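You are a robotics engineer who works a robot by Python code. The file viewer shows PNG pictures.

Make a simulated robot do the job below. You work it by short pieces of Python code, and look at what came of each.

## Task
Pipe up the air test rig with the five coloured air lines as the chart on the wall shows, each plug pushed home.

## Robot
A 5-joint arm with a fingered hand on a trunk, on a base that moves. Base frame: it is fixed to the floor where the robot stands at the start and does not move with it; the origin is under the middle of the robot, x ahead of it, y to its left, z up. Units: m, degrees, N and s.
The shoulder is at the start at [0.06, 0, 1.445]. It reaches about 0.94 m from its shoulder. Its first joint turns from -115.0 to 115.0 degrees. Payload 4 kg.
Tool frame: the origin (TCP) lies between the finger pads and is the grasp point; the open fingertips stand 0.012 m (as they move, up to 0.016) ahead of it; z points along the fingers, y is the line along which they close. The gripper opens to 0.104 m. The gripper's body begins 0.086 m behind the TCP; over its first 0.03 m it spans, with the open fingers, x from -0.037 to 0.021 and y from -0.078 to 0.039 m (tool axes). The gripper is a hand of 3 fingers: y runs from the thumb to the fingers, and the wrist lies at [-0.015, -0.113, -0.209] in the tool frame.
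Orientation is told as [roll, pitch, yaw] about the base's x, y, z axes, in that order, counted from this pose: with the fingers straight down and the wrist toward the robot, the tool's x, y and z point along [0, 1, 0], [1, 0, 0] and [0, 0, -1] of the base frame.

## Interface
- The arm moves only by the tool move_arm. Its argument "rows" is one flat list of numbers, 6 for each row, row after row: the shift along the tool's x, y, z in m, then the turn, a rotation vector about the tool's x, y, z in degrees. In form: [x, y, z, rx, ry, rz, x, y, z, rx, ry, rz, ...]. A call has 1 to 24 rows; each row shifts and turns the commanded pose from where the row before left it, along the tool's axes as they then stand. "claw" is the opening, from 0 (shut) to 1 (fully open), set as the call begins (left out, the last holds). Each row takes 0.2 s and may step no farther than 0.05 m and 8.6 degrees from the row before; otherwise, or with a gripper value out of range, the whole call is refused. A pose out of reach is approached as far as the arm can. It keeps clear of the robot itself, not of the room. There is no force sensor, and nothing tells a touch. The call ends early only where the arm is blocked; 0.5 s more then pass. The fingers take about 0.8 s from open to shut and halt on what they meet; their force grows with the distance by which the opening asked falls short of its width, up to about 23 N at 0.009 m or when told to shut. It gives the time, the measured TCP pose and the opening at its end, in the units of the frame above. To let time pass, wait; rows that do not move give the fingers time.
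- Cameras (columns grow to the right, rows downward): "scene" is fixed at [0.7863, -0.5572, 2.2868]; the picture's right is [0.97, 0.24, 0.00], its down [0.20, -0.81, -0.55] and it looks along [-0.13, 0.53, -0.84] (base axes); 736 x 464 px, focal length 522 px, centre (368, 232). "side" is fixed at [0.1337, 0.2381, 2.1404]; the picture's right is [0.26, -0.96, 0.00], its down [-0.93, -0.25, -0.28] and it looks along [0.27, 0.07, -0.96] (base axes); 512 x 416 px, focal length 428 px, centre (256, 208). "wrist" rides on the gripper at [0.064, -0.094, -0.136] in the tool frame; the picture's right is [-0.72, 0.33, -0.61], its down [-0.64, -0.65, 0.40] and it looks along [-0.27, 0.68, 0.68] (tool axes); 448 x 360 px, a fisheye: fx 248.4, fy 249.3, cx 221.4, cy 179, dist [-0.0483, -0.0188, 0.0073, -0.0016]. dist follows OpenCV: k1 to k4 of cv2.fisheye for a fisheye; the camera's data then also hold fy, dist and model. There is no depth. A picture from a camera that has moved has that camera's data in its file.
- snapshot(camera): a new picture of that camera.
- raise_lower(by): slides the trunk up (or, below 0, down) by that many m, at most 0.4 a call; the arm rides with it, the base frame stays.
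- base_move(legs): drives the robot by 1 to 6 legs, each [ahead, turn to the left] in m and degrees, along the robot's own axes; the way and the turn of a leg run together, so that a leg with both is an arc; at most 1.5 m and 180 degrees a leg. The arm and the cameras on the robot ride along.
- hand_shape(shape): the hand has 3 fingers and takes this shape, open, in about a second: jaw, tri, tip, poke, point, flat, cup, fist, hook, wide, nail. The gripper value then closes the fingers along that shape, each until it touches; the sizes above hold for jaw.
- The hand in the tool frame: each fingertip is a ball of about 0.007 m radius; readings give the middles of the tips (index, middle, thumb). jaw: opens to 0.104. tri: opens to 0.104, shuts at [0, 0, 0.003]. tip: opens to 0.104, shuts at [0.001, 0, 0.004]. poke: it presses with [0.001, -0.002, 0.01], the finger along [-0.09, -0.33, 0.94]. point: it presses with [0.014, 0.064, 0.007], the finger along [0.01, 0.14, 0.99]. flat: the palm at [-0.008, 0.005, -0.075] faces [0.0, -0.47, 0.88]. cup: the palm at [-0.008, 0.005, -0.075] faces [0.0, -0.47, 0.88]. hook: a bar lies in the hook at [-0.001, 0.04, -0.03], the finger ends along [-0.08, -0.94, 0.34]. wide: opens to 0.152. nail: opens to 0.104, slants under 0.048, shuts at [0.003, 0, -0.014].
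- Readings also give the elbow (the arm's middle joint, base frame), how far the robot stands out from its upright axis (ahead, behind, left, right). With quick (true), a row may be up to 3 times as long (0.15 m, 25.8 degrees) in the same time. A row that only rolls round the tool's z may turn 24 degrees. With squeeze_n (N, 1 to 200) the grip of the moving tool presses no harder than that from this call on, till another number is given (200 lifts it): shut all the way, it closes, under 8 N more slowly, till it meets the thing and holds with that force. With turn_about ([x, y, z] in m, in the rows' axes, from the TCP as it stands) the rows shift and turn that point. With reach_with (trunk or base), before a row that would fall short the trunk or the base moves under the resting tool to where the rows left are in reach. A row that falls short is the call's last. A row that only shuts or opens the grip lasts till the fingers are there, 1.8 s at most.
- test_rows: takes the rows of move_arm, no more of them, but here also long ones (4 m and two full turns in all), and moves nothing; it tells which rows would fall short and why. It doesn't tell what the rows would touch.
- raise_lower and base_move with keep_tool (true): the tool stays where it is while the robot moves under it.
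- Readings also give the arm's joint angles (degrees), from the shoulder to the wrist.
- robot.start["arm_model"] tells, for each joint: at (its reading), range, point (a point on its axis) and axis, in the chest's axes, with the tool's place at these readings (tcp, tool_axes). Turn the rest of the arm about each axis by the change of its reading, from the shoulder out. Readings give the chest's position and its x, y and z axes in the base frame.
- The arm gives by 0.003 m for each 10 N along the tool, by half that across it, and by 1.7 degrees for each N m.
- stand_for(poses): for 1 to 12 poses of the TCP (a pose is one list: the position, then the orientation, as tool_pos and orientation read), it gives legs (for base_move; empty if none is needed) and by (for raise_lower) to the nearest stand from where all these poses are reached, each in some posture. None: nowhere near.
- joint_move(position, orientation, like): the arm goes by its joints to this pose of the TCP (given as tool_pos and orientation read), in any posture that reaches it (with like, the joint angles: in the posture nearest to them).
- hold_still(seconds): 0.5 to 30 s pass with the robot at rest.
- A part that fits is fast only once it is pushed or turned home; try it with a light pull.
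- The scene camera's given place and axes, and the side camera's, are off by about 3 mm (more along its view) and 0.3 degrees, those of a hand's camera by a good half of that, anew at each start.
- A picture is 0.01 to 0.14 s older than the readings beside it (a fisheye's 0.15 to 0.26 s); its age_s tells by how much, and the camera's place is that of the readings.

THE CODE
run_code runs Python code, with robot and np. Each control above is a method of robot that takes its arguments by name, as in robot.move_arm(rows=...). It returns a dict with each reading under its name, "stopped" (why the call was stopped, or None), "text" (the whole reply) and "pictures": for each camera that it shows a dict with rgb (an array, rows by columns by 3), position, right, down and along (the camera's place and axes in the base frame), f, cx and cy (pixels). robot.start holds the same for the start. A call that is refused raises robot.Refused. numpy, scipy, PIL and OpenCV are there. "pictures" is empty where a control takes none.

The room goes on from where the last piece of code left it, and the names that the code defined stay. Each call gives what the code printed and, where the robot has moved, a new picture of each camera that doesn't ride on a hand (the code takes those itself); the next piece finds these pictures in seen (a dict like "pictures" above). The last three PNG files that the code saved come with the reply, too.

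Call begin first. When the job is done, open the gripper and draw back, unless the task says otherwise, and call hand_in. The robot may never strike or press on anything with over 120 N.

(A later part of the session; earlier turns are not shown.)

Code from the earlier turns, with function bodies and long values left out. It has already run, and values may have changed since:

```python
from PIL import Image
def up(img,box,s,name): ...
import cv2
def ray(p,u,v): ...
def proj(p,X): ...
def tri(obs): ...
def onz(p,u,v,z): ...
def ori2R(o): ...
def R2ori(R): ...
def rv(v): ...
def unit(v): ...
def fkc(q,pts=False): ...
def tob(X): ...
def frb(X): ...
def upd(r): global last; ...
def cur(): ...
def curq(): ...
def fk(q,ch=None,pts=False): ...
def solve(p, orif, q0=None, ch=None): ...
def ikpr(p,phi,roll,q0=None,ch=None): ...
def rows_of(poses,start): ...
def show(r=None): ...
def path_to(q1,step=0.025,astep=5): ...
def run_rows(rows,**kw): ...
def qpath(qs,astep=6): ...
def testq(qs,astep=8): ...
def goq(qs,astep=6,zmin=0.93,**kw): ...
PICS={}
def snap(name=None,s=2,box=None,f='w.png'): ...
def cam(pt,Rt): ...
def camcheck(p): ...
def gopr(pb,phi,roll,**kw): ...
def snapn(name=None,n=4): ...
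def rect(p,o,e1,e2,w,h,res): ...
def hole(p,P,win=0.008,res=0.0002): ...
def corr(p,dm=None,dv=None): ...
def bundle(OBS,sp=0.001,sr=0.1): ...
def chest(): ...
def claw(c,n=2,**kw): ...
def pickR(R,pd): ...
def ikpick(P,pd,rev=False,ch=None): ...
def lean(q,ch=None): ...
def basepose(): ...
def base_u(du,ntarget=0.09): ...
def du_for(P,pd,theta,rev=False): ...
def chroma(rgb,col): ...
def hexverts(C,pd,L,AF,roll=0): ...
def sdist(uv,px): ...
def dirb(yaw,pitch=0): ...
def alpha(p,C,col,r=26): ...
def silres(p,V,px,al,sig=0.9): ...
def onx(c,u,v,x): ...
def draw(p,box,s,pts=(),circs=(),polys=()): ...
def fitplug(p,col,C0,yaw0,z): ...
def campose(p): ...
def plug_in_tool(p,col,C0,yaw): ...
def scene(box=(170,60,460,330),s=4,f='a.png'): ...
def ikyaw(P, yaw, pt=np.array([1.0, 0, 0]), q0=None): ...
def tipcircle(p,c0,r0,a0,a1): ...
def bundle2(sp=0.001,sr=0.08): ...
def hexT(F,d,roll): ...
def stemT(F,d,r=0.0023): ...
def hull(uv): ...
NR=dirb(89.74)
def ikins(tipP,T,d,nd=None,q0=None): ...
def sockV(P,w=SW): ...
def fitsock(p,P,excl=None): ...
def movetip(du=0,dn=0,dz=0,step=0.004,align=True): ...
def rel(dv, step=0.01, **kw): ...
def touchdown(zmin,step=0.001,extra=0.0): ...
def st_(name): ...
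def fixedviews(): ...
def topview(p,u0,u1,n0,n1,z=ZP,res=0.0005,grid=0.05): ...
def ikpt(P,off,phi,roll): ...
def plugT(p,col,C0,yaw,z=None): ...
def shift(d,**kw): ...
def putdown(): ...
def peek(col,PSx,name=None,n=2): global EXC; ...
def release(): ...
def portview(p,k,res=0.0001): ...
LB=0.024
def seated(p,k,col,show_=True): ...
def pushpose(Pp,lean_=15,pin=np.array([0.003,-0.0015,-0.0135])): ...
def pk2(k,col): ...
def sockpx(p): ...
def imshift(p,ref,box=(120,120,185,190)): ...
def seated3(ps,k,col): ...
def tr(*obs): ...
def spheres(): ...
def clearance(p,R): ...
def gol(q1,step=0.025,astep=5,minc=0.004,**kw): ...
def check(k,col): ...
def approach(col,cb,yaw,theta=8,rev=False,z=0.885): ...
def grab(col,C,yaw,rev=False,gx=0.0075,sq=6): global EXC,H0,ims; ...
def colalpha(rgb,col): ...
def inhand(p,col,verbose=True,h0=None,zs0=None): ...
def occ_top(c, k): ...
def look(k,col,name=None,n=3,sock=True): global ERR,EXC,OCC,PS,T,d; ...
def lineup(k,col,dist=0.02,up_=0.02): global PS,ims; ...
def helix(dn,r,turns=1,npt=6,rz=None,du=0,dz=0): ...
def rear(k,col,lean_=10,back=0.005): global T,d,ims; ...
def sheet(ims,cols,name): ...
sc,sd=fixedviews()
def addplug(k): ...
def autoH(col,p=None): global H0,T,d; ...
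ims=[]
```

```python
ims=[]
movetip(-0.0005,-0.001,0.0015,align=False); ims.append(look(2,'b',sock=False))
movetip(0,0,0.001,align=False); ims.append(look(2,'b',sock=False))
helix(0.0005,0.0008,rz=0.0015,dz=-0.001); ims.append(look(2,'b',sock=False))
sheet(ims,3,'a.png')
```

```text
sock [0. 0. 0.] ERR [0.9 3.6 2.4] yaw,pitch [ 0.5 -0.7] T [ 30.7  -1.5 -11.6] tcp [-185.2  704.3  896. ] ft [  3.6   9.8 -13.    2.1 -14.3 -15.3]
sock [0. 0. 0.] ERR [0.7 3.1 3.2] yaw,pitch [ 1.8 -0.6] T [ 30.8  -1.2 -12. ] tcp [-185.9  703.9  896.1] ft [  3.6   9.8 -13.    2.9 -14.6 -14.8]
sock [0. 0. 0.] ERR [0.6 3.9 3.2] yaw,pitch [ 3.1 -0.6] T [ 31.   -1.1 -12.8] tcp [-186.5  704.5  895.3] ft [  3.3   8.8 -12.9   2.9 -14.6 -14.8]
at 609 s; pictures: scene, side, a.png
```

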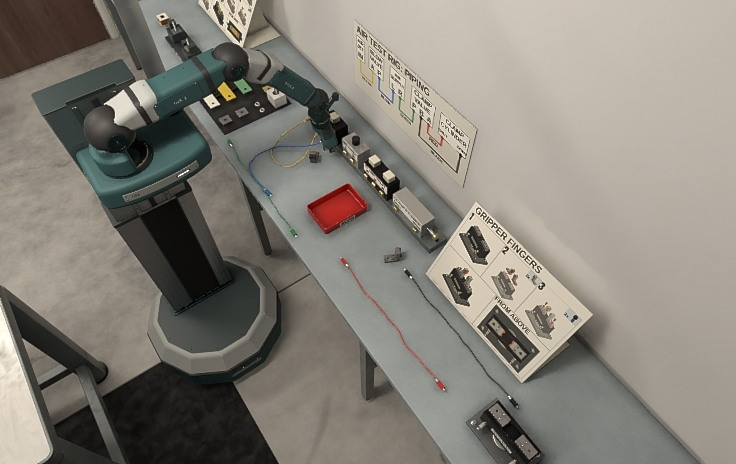

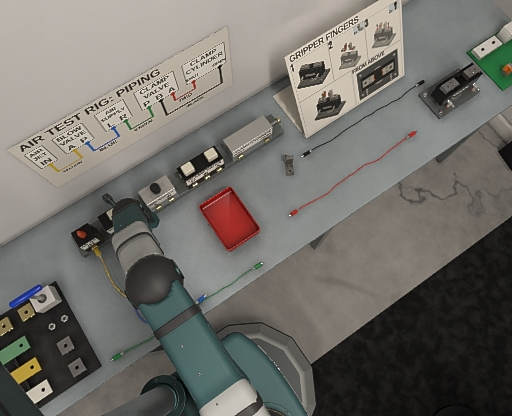

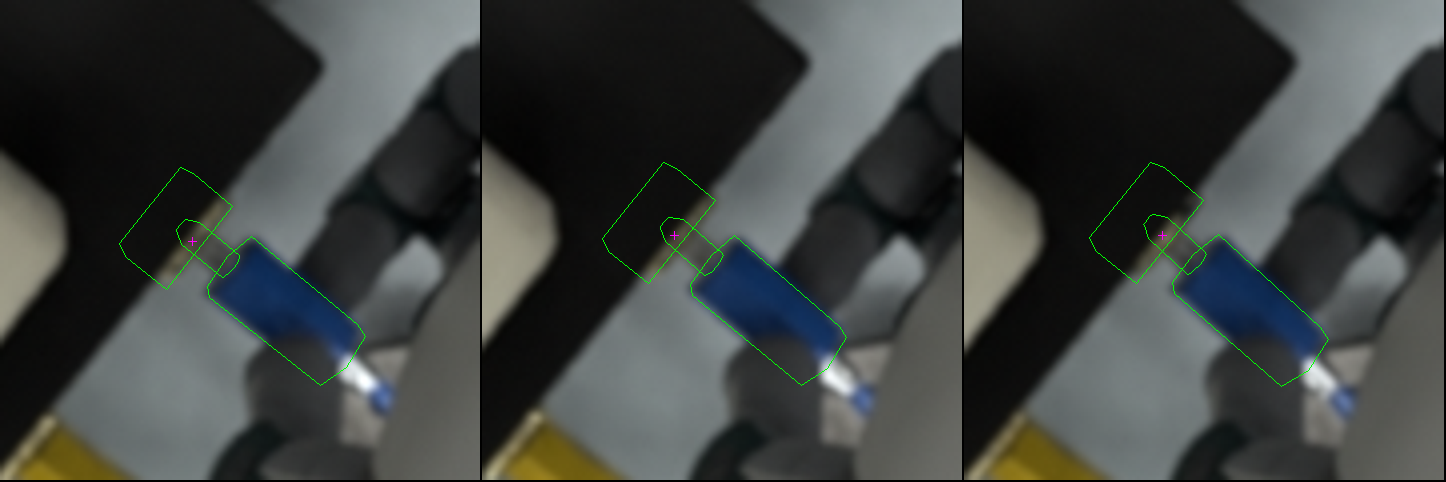

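```python
ims=[]
movetip(0.0012,0.001,0.0,align=False); ims.append(look(2,'b',sock=False))
movetip(0,0.002,0.0005,align=False); ims.append(look(2,'b',sock=False))
helix(0.0015,0.0006,rz=0.001,dz=0.0003); ims.append(look(2,'b',sock=False))
sheet(ims,3,'a.png')
```

```text
sock [0. 0. 0.] ERR [0.7 3.8 2.9] yaw,pitch [ 1.9 -0.6] T [ 30.4  -1.8 -12.5] tcp [-185.7  704.9  894.6] ft [  3.3   8.8 -12.9   1.3 -15.  -14.6]
sock [0. 0. 0.] ERR [-0.7  4.6  3.4] yaw,pitch [-0.9 -0.6] T [ 28.6  -1.6 -10.8] tcp [-186.2  707.5  897.5] ft [  3.3   9.8 -14.2   1.7 -13.3 -14.5]
sock [0. 0. 0.] ERR [0.1 4.  2.7] yaw,pitch [-4.  -0.6] T [ 27.4  -2.5 -10. ] tcp [-184.1  708.1  897.7] ft [  3.2   9.8 -12.6   2.  -12.9 -15.9]
at 613 s; pictures: scene, side, a.png
```

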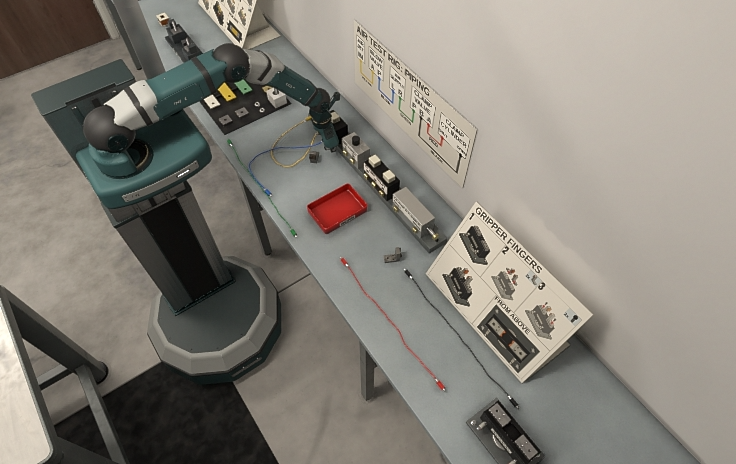

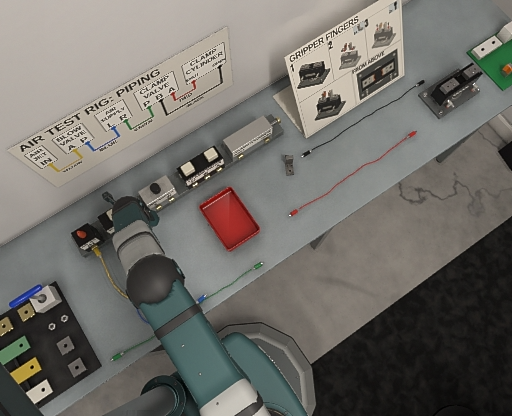

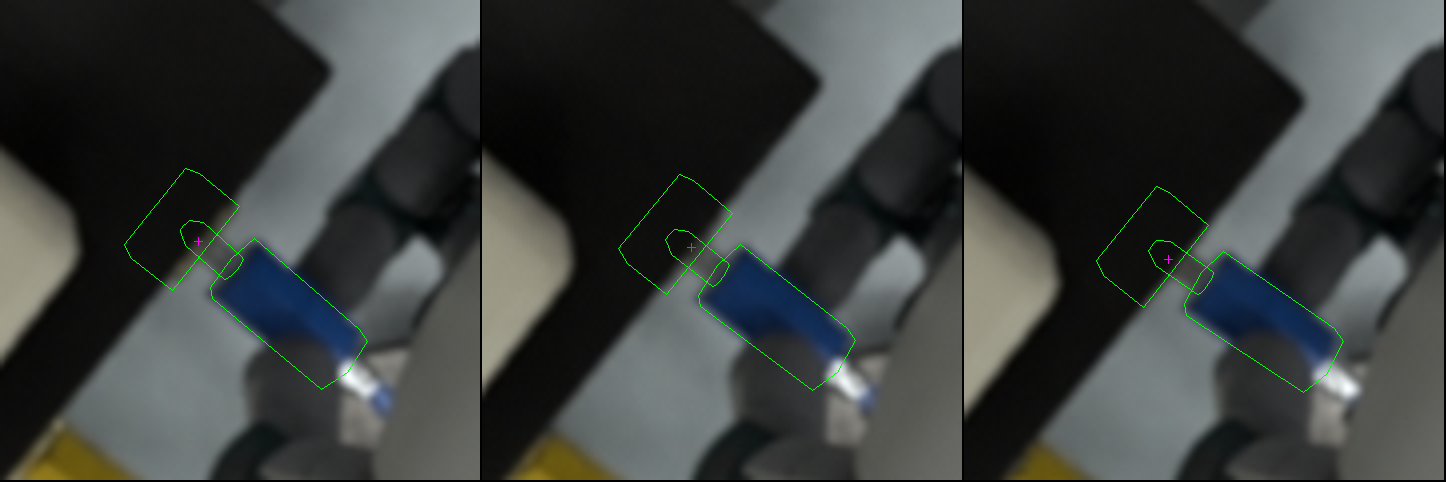

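```python
ims=[]
movetip(-0.001,0.0,-0.0018,align=False); ims.append(look(2,'b',sock=False))
helix(0.0005,0.0006,rz=0.001); ims.append(look(2,'b',sock=False))
movetip(0,0.0005,-0.0012,align=False); ims.append(look(2,'b',sock=False))
sheet(ims,3,'a.png')
```

```text
sock [0. 0. 0.] ERR [0.8 4.3 2.6] yaw,pitch [-1.8 -0.6] T [ 27.4  -1.8 -10.9] tcp [-184.5  708.4  897. ] ft [  3.2   9.8 -12.6   2.  -12.9 -15.9]
sock [0. 0. 0.] ERR [-0.6  3.5 -0.1] yaw,pitch [ 0.9 -0.5] T [ 26.3  -1.1 -11.3] tcp [-186.8  708.6  893.5] ft [  3.2   9.8 -12.6   2.2 -13.4 -15.4]
sock [0. 0. 0.] ERR [-0.1  3.4 -0.6] yaw,pitch [ 1.9 -0.5] T [ 26.2  -0.8 -11.6] tcp [-186.7  708.7  893. ] ft [  3.2   9.8 -12.6   2.2 -13.4 -15.4]
at 617 s; pictures: scene, side, a.png
```

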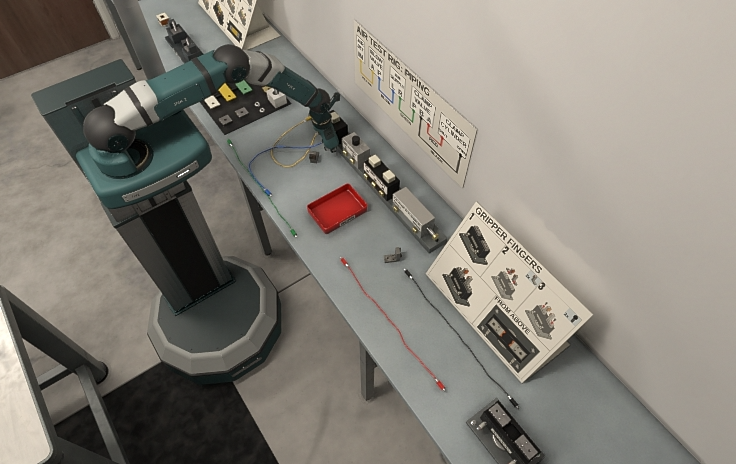

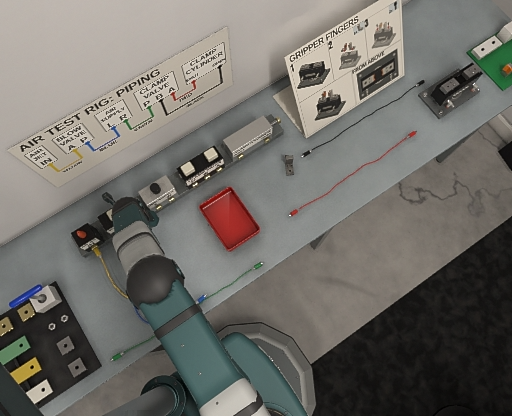

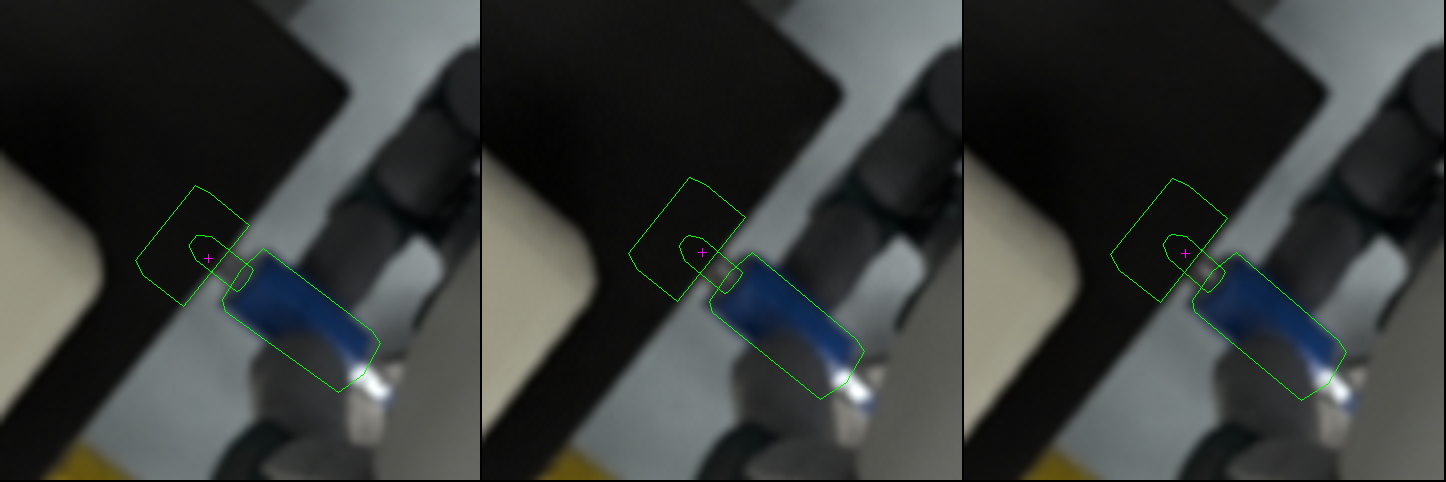

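```python
ims=[]
movetip(0.0005,0,0.0012,align=False)
claw(0.0,n=2,squeeze_n=10); upd(robot.hold_still(seconds=0.5)); ims.append(look(2,'b',sock=False))
helix(0.0015,0.0005,rz=0.001,dz=0.0008); ims.append(look(2,'b',sock=False))
helix(0.001,0.0005,rz=0.001,dz=0.0005); ims.append(look(2,'b',sock=False))
sheet(ims,3,'a.png')
```

```text
sock [0. 0. 0.] ERR [ 0.   3.3 -1.5] yaw,pitch [ 1.5 -0.6] T [ 26.3  -0.2 -10.6] tcp [-186.4  708.4  893.3] ft [  4.5   9.9 -14.2   3.3 -12.3 -14.8]
sock [0. 0. 0.] ERR [0.9 3.3 0. ] yaw,pitch [ 0.6 -0.7] T [ 25.9  -0.5 -10.5] tcp [-185.3  708.8  894.3] ft [  4.5   9.9 -14.2   3.3 -12.3 -14.8]
sock [0. 0. 0.] ERR [0.9 4.8 0.7] yaw,pitch [ 0.6 -0.7] T [ 25.3  -0.6 -10.4] tcp [-185.1  711.   895.4] ft [  4.5   9.9 -14.2   3.3 -12.3 -14.8]
at 623 s; pictures: scene, side, a.png
```

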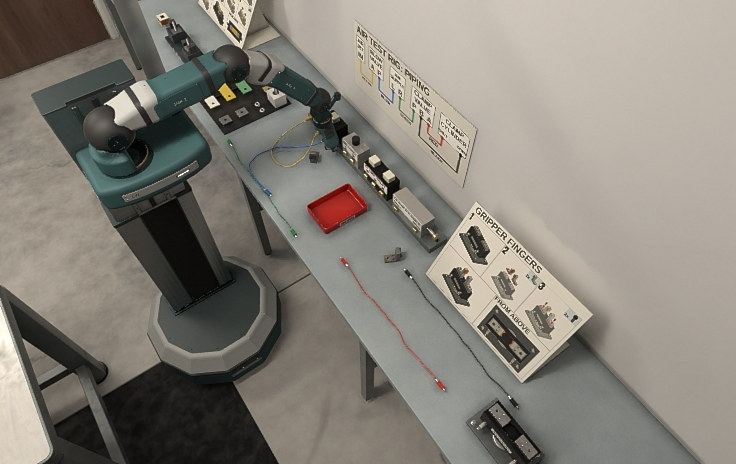

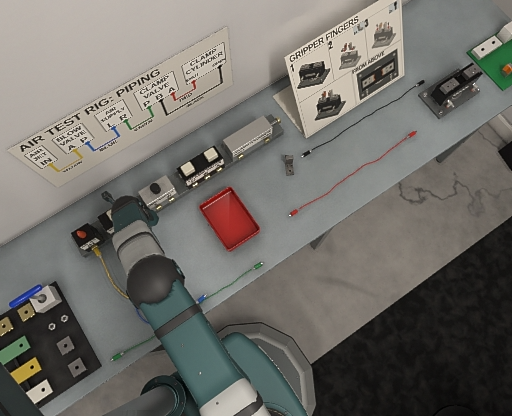

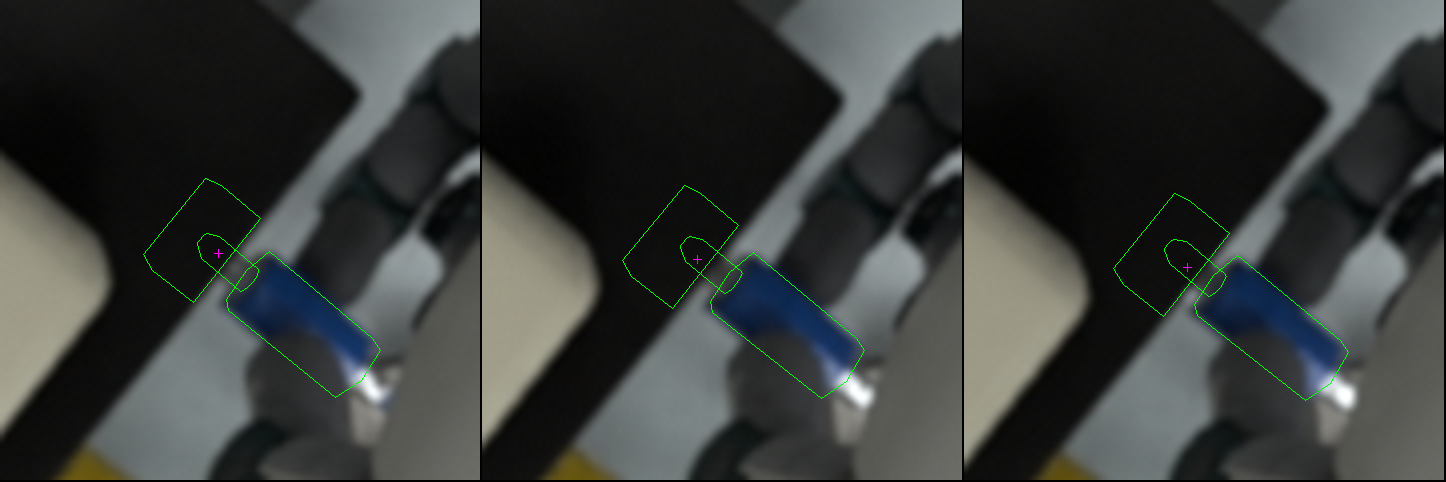

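```python
ims=[]
print(clearance(*cur()))
helix(0.0008,0.0005,rz=0.001,dz=0.0004); ims.append(look(2,'b',sock=False))
helix(0.0005,0.0005,rz=0.0012,dz=0.0002); ims.append(look(2,'b',sock=False))
print(clearance(*cur())); show()
ims.append(draw(PICS['lk'],(160,165,250,255),5)); ims[-1]=cv2.resize((255*(ims[-1]/255)**0.6).astype(np.uint8),(480,480))
sheet(ims,3,'a.png')
```

```text
(0.0088, 's2', 0)
sock [0. 0. 0.] ERR [2.1 5.7 2. ] yaw,pitch [ 3.3 -0.8] T [ 25.   -0.6 -11.9] tcp [-184.7  712.2  896.1] ft [  3.4   9.1 -12.3   3.5 -13.1 -15.1]
sock [0. 0. 0.] ERR [2.3 5.9 2.5] yaw,pitch [ 2.8 -0.8] T [ 24.6  -0.8 -12. ] tcp [-184.5  712.8  896. ] ft [  3.4   9.1 -12.3   3.5 -13.1 -15.1]
(0.0068, 'sup', 3)
t 627.3 stop None tcp(b) [-0.1853  0.7125  0.8961] ori [2.6, 37.1, -39.6] open 0.0065 q [-89.8  77.3  63.6  36.6  90.9] base [-0.2145  0.0871] -40.1 chestz 1.3484
at 627 s; pictures: scene, side, a.png
```

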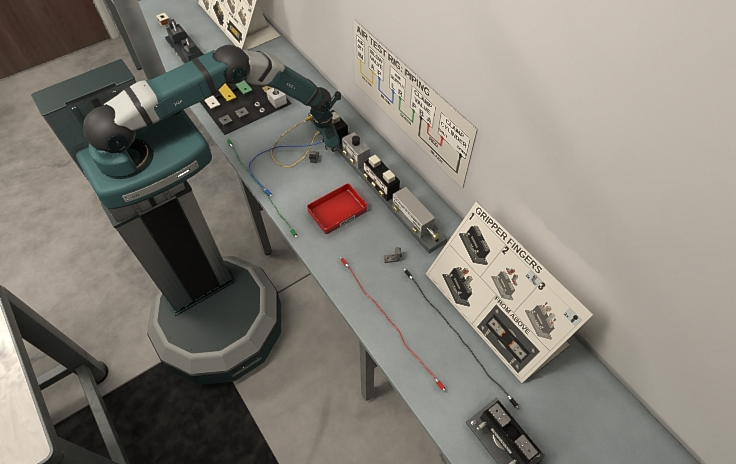

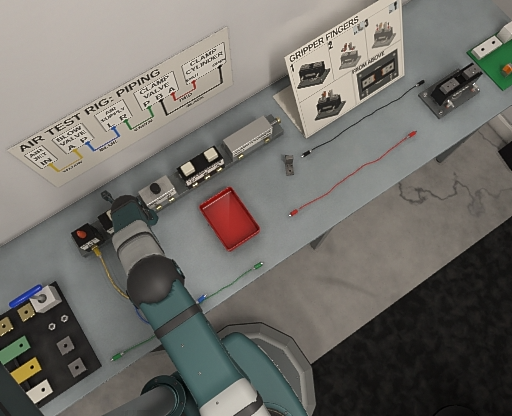

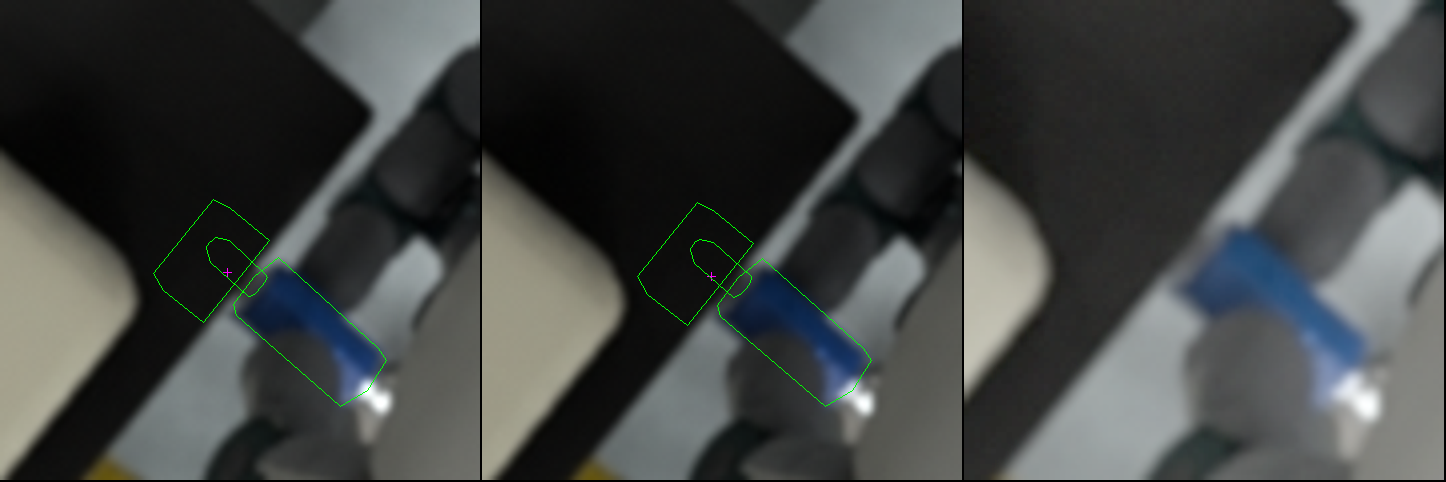

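```python
movetip(-0.0005,-0.003,-0.001,align=False)
release()
rear(2,'b')
sheet(ims,3,'a.png')
```

```text
clear (0.0291, 'br1', 15) t 632.6 stop None tcp(b) [-0.1753  0.681   0.9276] ori [12.1, 36.2, -33.6] open 0.0232 q [-88.7  65.8  85.3  18.8  89.2] base [-0.2145  0.0871] -40.1 chestz 1.3484
gap 5.7 lat -1.0 yaw -3.3 sock [-0.7501  0.7911 16.8906]
clear (0.0239, 's3', 14) t 633.9 stop None tcp(b) [-0.1757  0.6922  0.9117] ori [11.9, 36.3, -33.6] open 0.0232 q [-88.7  69.3  80.5  20.3  89.2] base [-0.2145  0.0871] -40.1 chestz 1.3484
clear (0.0133, 'p1', 16) t 635.2 stop None tcp(b) [-0.1889  0.6969  0.8933] ori [12.1, 36.6, -33.7] open 0.0232 q [-90.1  72.6  77.3  20.2  90.5] base [-0.2145  0.0871] -40.1 chestz 1.3484
gap 4.9 lat -0.6 yaw -3.5 sock [ 0.3614 -0.9686 16.8212]
   ft [  1.2  18.5 -14.    1.7 -19.5 -14.6] 0.0232 tcp [-188.256   696.1816  893.4044] None
pin err [-0.0009 -0.0014 -0.0008]
gap 4.8 lat -0.4 yaw -3.6 sock [ 1.7136 -0.1327 16.5561]
   ft [  1.2  18.5 -14.    1.7 -19.5 -14.6] 0.0232 tcp [-187.2828  696.2566  893.5551] None
at 637 s; pictures: scene, side, a.png
```

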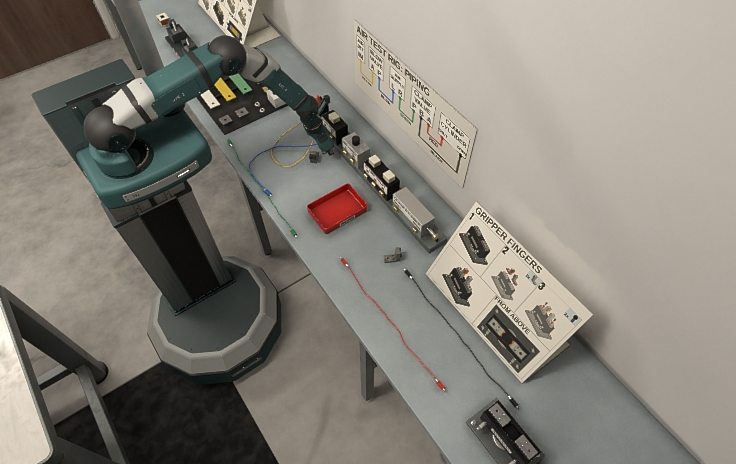

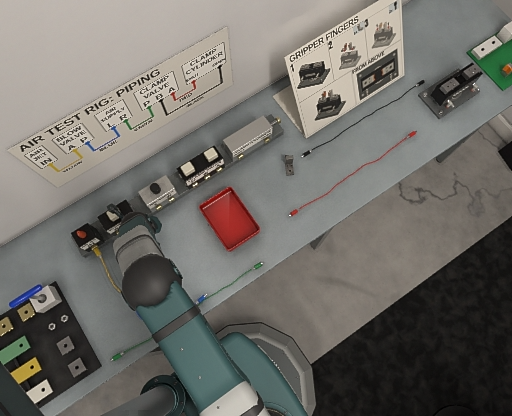

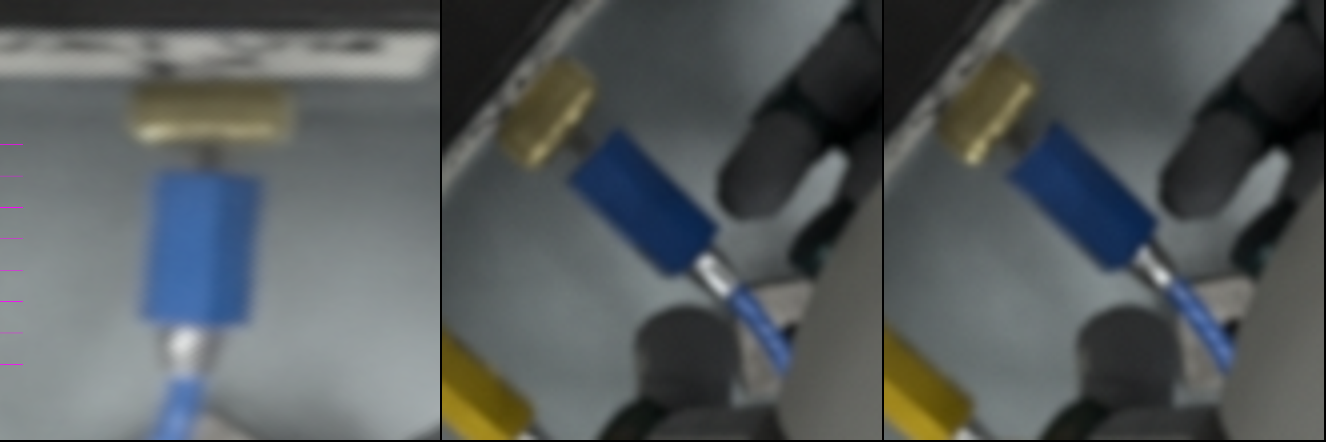

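```python
def pushhome(k,col,du=0.0):
    global ims,CMD,N0,Z0
    ims=[]; claw(0.0,n=1,squeeze_n=10); upd(robot.hold_still(seconds=0.5)); pk2(k,col)
    tt=0.5*(campose(PICS['pp'])[0]+cur()[0]); N0=tt@NR; Z0=tt[2]; CMD=np.zeros(3)
    for st in [(du,0.002,0.0007),(0,0.002,0.0007),(0,0.002,0.0007),(0,0,0.002),(0,0.001,-0.003),(0,0.001,0.003)]: g=pstep(k,col,*st)
    return g
def pstep(k,col,du,dn,dz,r=0,rz=0):
    global CMD
    if r or rz: helix(dn,r,rz=rz,du=du,dz=dz)
    else: movetip(du,dn,dz,align=False)
    CMD+=[du,dn,dz]; Cc,pd,Ps=pk2(k,col); tt=0.5*(campose(PICS['pp'])[0]+cur()[0])
    print('   cmd',CMD*1e3,'defl n %.1f z %.1f'%((CMD[1]-(tt@NR-N0))*1e3,(CMD[2]-(tt[2]-Z0))*1e3))
    assert CMD[1]-(tt@NR-N0)<0.0105
    return (Ps-(Cc+pd*LB/2))@NR
g=pushhome(2,'b',du=0.0012)
sheet(ims,4,'a.png')
```

```text
gap 4.8 lat -0.8 yaw -1.6 sock [ 0.6196  0.4168 16.2049]
   ft [  4.8   5.3 -13.7   2.4  -9.2 -14.7] 0.0025 tcp [-188.3859  695.2928  892.263 ] None
gap 4.9 lat -0.9 yaw -0.6 sock [-0.1093 -0.8598 16.5779]
   ft [  4.8   5.3 -13.7   2.4  -9.2 -14.7] 0.002 tcp [-188.0925  694.3402  892.8488] None
   cmd [1.2 2.  0.7] defl n 2.4 z 0.3
gap 4.7 lat -0.5 yaw -0.3 sock [ 0.9669  0.4383 16.3709]
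   ft [  4.1   6.3 -12.4   2.4  -9.2 -14.7] 0.0021 tcp [-186.6596  696.0658  892.9423] None
   cmd [1.2 4.  1.4] defl n 3.0 z 0.3
gap 4.2 lat -0.6 yaw -0.8 sock [ 0.4451 -0.5334 16.3901]
   ft [  4.1   6.3 -12.4   1.8 -10.2 -15.9] 0.002 tcp [-187.5737  695.714   892.0283] None
   cmd [1.2 6.  2.1] defl n 5.4 z 1.7
gap 3.7 lat -0.6 yaw -1.4 sock [ 0.6411 -0.8739 16.7437]
   ft [  3.8   7.  -13.    2.9  -9.8 -16.1] 0.0014 tcp [-187.701   695.5595  894.5672] None
   cmd [1.2 6.  4.1] defl n 5.2 z 1.2
gap 2.4 lat -0.8 yaw -0.2 sock [ 0.8403 -0.5798 16.4126]
   ft [  3.8   7.  -13.    2.7 -10.7 -16.1] 0.0014 tcp [-187.3645  697.5409  892.3249] None
   cmd [1.2 7.  1.1] defl n 4.0 z 0.3
gap 1.7 lat -0.6 yaw -0.5 sock [ 0.6867 -0.5083 16.7768]
   ft [  3.8   7.  -13.    2.1  -9.7 -16.1] 0.0014 tcp [-187.4484  697.8794  895.0306] None
   cmd [1.2 8.  4.1] defl n 4.4 z 1.4
at 645 s; pictures: scene, side, a.png
```

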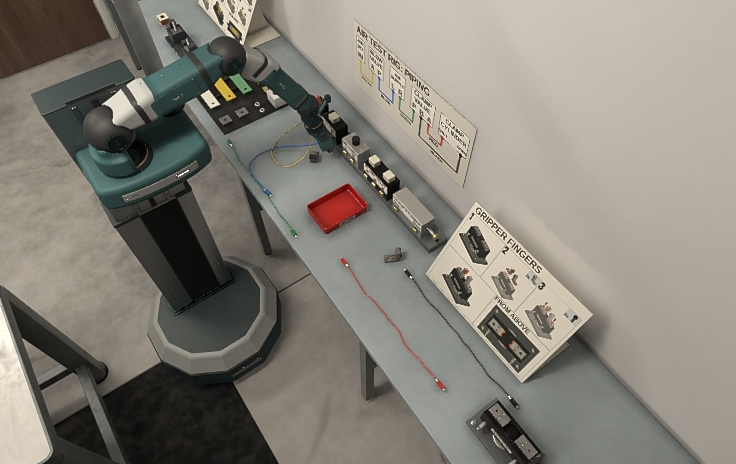

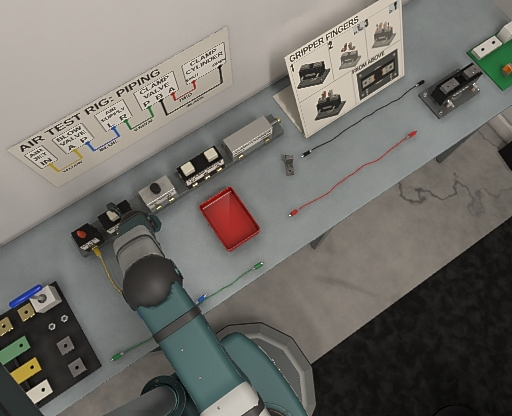

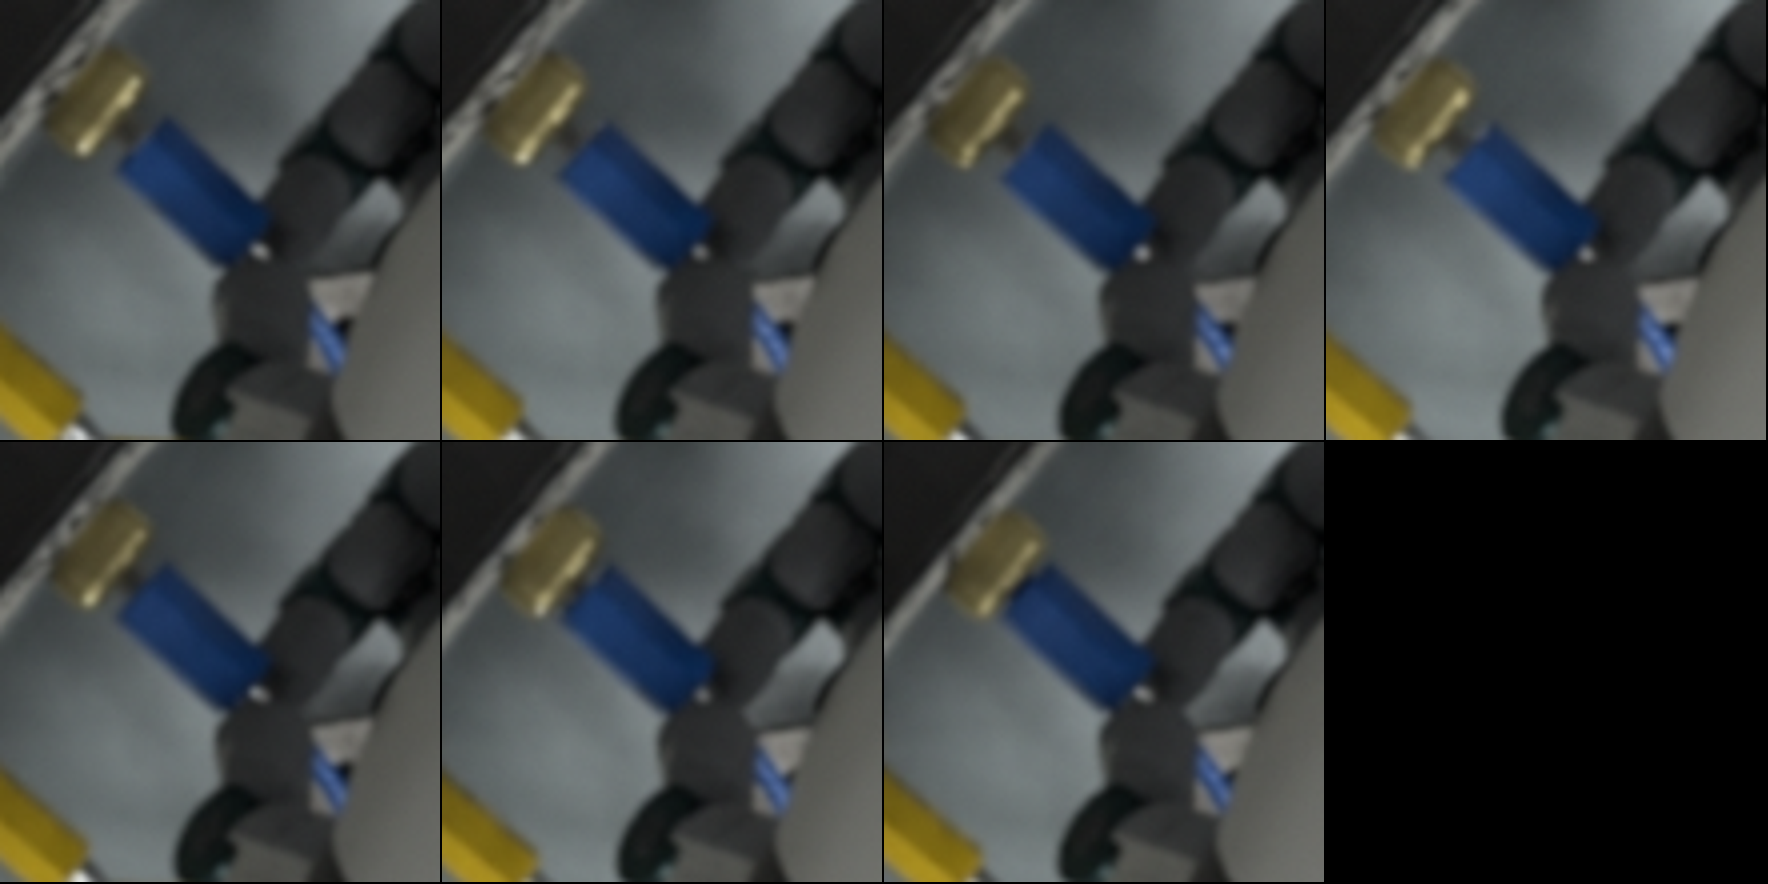

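```python
ims=[]
pstep(2,'b',0,0.002,-0.002); pstep(2,'b',0,0.0015,0.0025); pstep(2,'b',0,0.0005,-0.001,r=0.001,rz=0.002); pstep(2,'b',0,0.0,0.0,r=0.001,rz=0.002)
sheet(ims,4,'a.png')
```

```text
gap 1.4 lat -1.0 yaw 0.9 sock [ 1.275  -0.0753 17.0149]
   ft [  3.8   7.  -13.    2.1  -9.7 -16.1] 0.0013 tcp [-186.5433  699.2836  893.3984] None
   cmd [ 1.2 10.   2.1] defl n 5.5 z 1.3
gap 1.4 lat -0.9 yaw 2.1 sock [-0.484   0.486  17.0061]
   ft [  3.8   7.  -13.    2.2  -9.6 -15.8] 0.0015 tcp [-188.013   700.0149  895.5395] None
   cmd [ 1.2 11.5  4.6] defl n 6.8 z 2.3
gap 1.2 lat -0.8 yaw 3.5 sock [-0.0964  0.0178 16.7726]
   ft [  2.9   6.9 -13.1   1.9  -9.2 -17.3] 0.0021 tcp [-187.4841  700.0938  893.4496] None
   cmd [ 1.2 12.   3.6] defl n 7.0 z 1.9
gap 1.1 lat -0.7 yaw 3.0 sock [-0.0711  0.0408 16.8411]
   ft [  3.4   6.7 -13.1   1.9  -9.2 -17.3] 0.0024 tcp [-187.5935  700.2492  892.9626] None
   cmd [ 1.2 12.   3.6] defl n 6.9 z 2.4
at 652 s; pictures: scene, side, a.png
```

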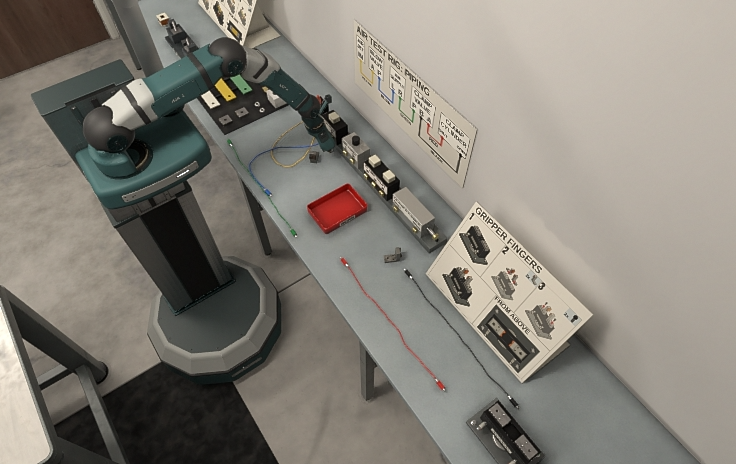

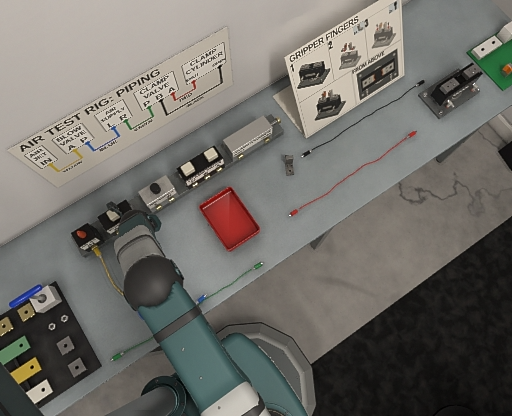

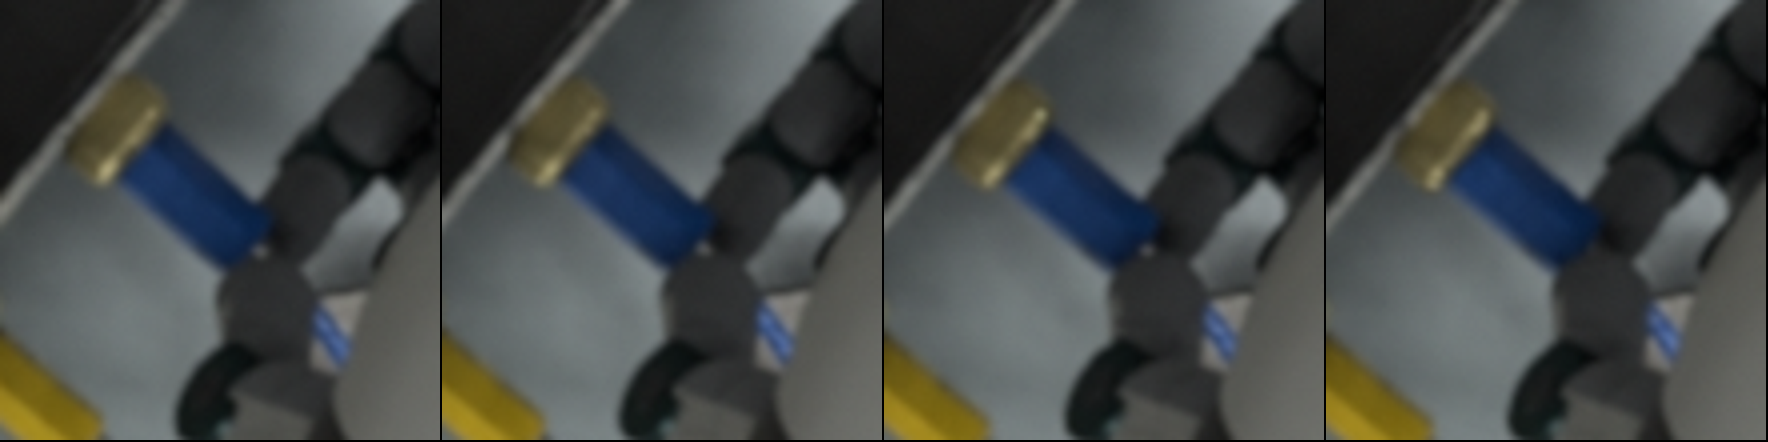

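```python
def finish(k,col,dn,dz,du=0):
    global ims
    ims=[]; movetip(du,-dn,-dz,align=False); pk2(k,col)
    movetip(0,-0.003,0,align=False); pk2(k,col)
    movetip(0,0.0025,0,align=False); release(); addplug(k)
    a=check(k,col); ims=[cv2.copyMakeBorder(cv2.resize(i,(500,500)),100,100,0,0,0) for i in ims]+[a]; sheet(ims,3,'a.png')
finish(2,'b',0.007,0.002,du=-0.0005)
sc,sd=fixedviews()
Image.fromarray(topview(sc,-0.6,0.4,0.36,0.82,res=0.0008)).save('b.png')
```

```text
gap 1.2 lat -0.6 yaw 0.4 sock [ 0.4962  0.2768 16.8771]
   ft [  3.4   6.7 -13.1   2.5  -7.9 -17.1] 0.0024 tcp [-187.9662  699.3699  894.4165] None
gap 1.2 lat -0.5 yaw -0.7 sock [ 0.559   0.4877 16.6735]
   ft [  3.4   6.7 -13.1   2.5  -7.9 -17.1] 0.0018 tcp [-187.8103  698.917   894.0833] None
clear (0.0363, 'br1', 0) t 659.3 stop None tcp(b) [-0.1729  0.6668  0.9518] ori [0.1, 37.0, -40.7] open 0.0241 q [-88.5  64.5  81.   34.1  88.9] base [-0.2145  0.0871] -40.1 chestz 1.3482
gap 1.4 lat -0.3 yaw -2.5 sock [-0.042   1.2729 16.4581]
Traceback (most recent call last):
  File "code117", line 7, in <module>
    finish(2,'b',0.007,0.002,du=-0.0005)
    ~~~~~~^^^^^^^^^^^^^^^^^^^^^^^^^^^^^^
  File "code117", line 6, in finish
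    a=check(k,col); ims=[cv2.copyMakeBorder(cv2.resize(i,(500,500)),100,100,0,0,0) for i in ims]+[a]; sheet(ims,3,'a.png')
                                                                                                      ~~~~~^^^^^^^^^^^^^^^
  File "code96", line 5, in sheet
    _sheet(ims,cols,name)
    ~~~~~~^^^^^^^^^^^^^^^
  File "code11", line 10, in sheet
    for i,im in enumerate(ims): S[(i//cols)*(h+2):(i//cols)*(h+2)+h,(i%cols)*(w+2):(i%cols)*(w+2)+w]=im
                                ~^^^^^^^^^^^^^^^^^^^^^^^^^^^^^^^^^^^^^^^^^^^^^^^^^^^^^^^^^^^^^^^^^^^
ValueError: could not broadcast input array from shape (701,501,3) into shape (700,500,3)
at 660 s; pictures: scene, side
```

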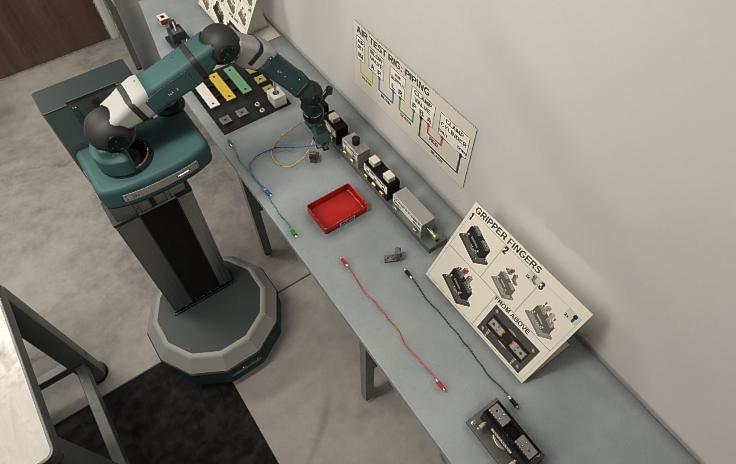

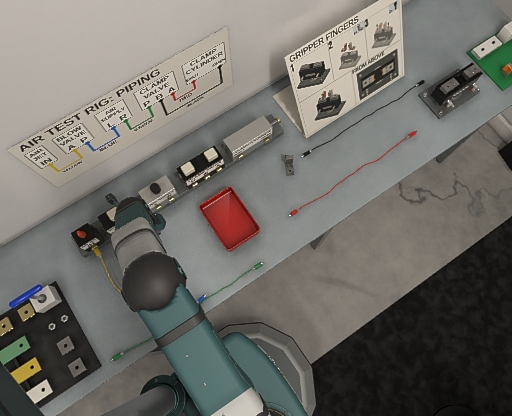

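```python
def finish(k,col,dn,dz,du=0):
    global ims
    ims=[]; movetip(du,-dn,-dz,align=False); pk2(k,col)
    movetip(0,-0.003,0,align=False); pk2(k,col)
    movetip(0,0.0025,0,align=False); release(); addplug(k)
    a=check(k,col); ims=[cv2.copyMakeBorder(cv2.resize(i,(500,500)),100,100,0,0,0) for i in ims]+[a[:700,:500]]; sheet(ims,3,'a.png')
p=PICS['chk2']; sheet([portview(p,1),portview(p,2)],2,'a.png')
gopr([-0.14,0.50,0.97],180,86); upd(robot.hold_still(seconds=0.5))
p=snapn('tp'); up(p['rgb'],(0,0,448,360),2,'w.png')
sc,sd=fixedviews()
Image.fromarray(topview(sc,-0.6,0.4,0.36,0.82,res=0.0008)).save('b.png')
```

```text
clear (0.0454, 'br1', 13) t 661.7 stop None tcp(b) [-0.1381  0.4979  0.9717] ori [-0.8, 37.0, -43.4] open 0.0241 q [-82.8  48.  119.4  13.   85.4] base [-0.2145  0.0871] -40.1 chestz 1.3482
at 662 s; pictures: scene, side, a.png, w.png, b.png
```

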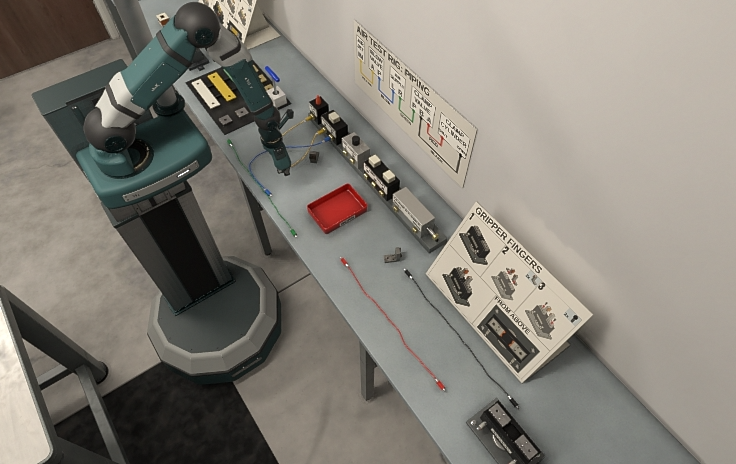

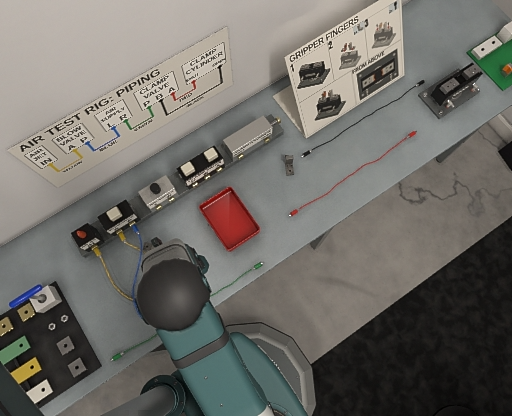

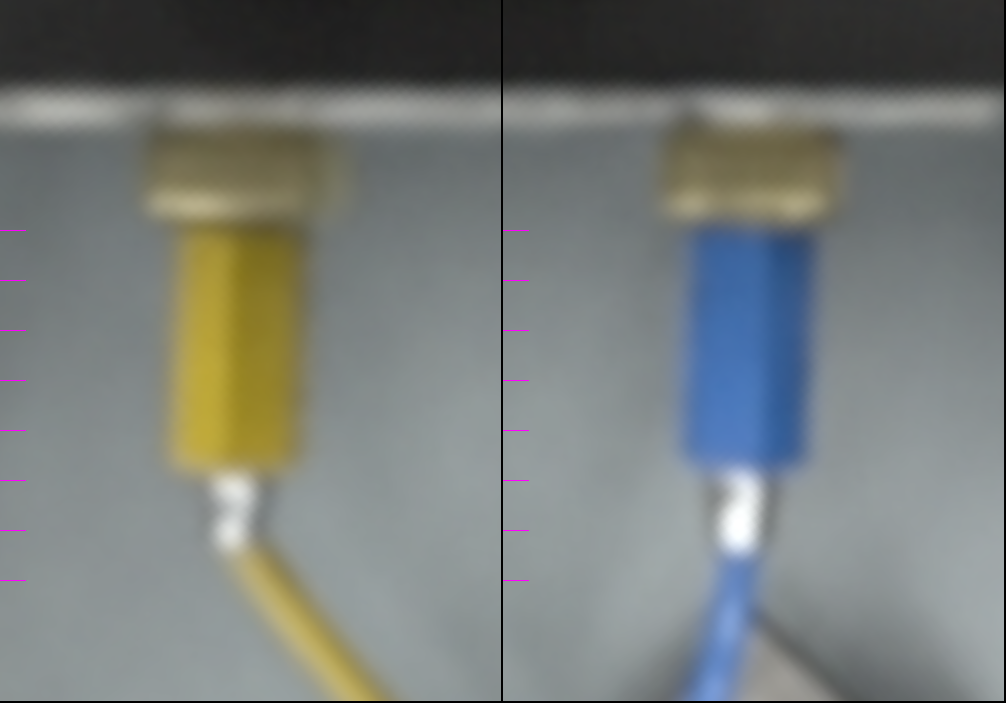

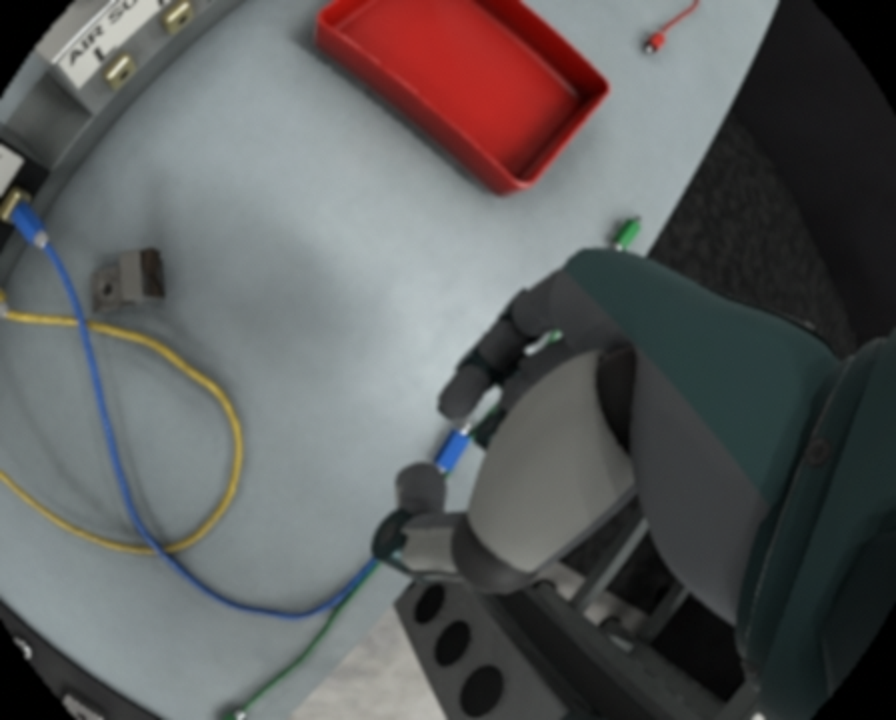

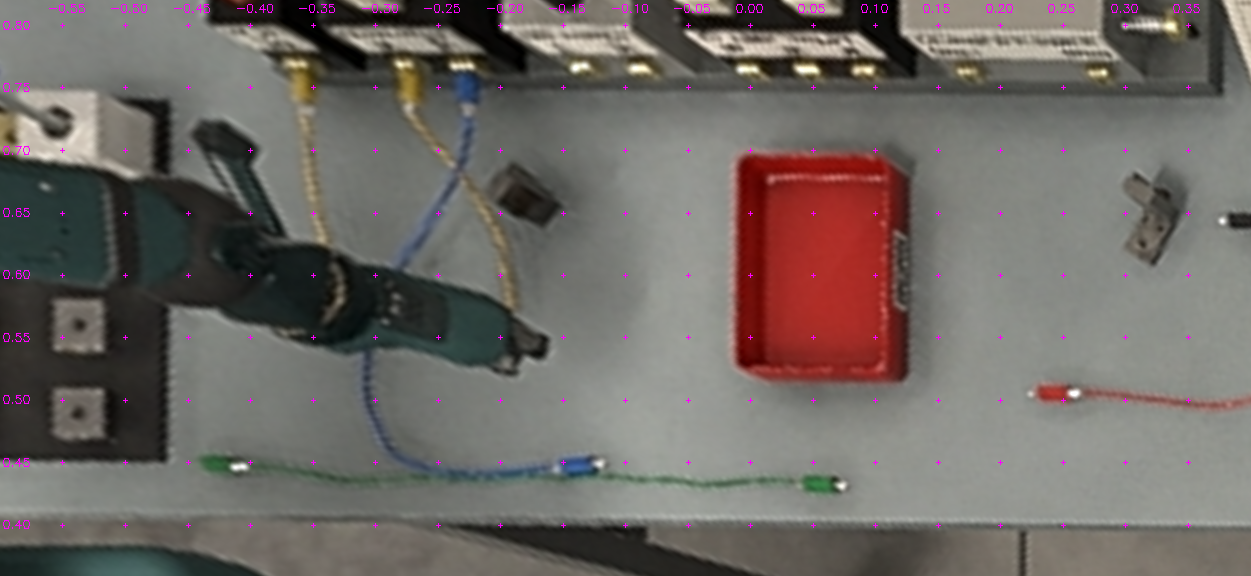

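```python
claw(0.25)
gopr([-0.137,0.47,0.99],190,120)
C,yaw=approach('b',[-0.137,0.447],3,theta=-6,rev=True)
```

```text
clear (0.1115, 'tray', 14) t 664.9 stop None tcp(b) [-0.1384  0.4731  0.9898] ori [-10.6, 31.3, -81.9] open 0.0253 q [-84.4  44.5 121.4  24.1 120.2] base [-0.2145  0.0871] -40.1 chestz 1.3482
du -0.02503138872799453
t 666.3 stop None tcp(b) [-0.1629  0.4727  0.9893] ori [-10.6, 31.3, -82.0] open 0.0253 q [-84.4  44.5 121.4  24.1 120.2] base [-0.2354  0.0909] -40.2 chestz 1.3473
[-87.0495  59.3127 101.1598  56.7991 172.    ] 0.1030700485463763 -4.831448562014728
clear (0.149, 'br1', 16) t 669.3 stop None tcp(b) [-0.1498  0.4442  0.9559] ori [-4.8, -0.6, -126.9] open 0.0253 q [-87.2  59.3 101.1  57.1 172.2] base [-0.2354  0.0909] -40.2 chestz 1.3473
clear (0.1248, 'br1', 9) t 670.2 stop None tcp(b) [-0.1484  0.4472  0.8835] ori [-4.9, -0.2, -126.9] open 0.0253 q [-86.9  70.3  93.7  53.2 171.8] base [-0.2354  0.0909] -40.2 chestz 1.3473
plug(b) [-0.1306  0.4403  0.8565] yaw 5.9 cost 14.8 in tool [0.0175 0.0095 0.0269] [ 0.9953 -0.0409 -0.0874]
at 671 s; pictures: scene, side, w.png, a.png
```

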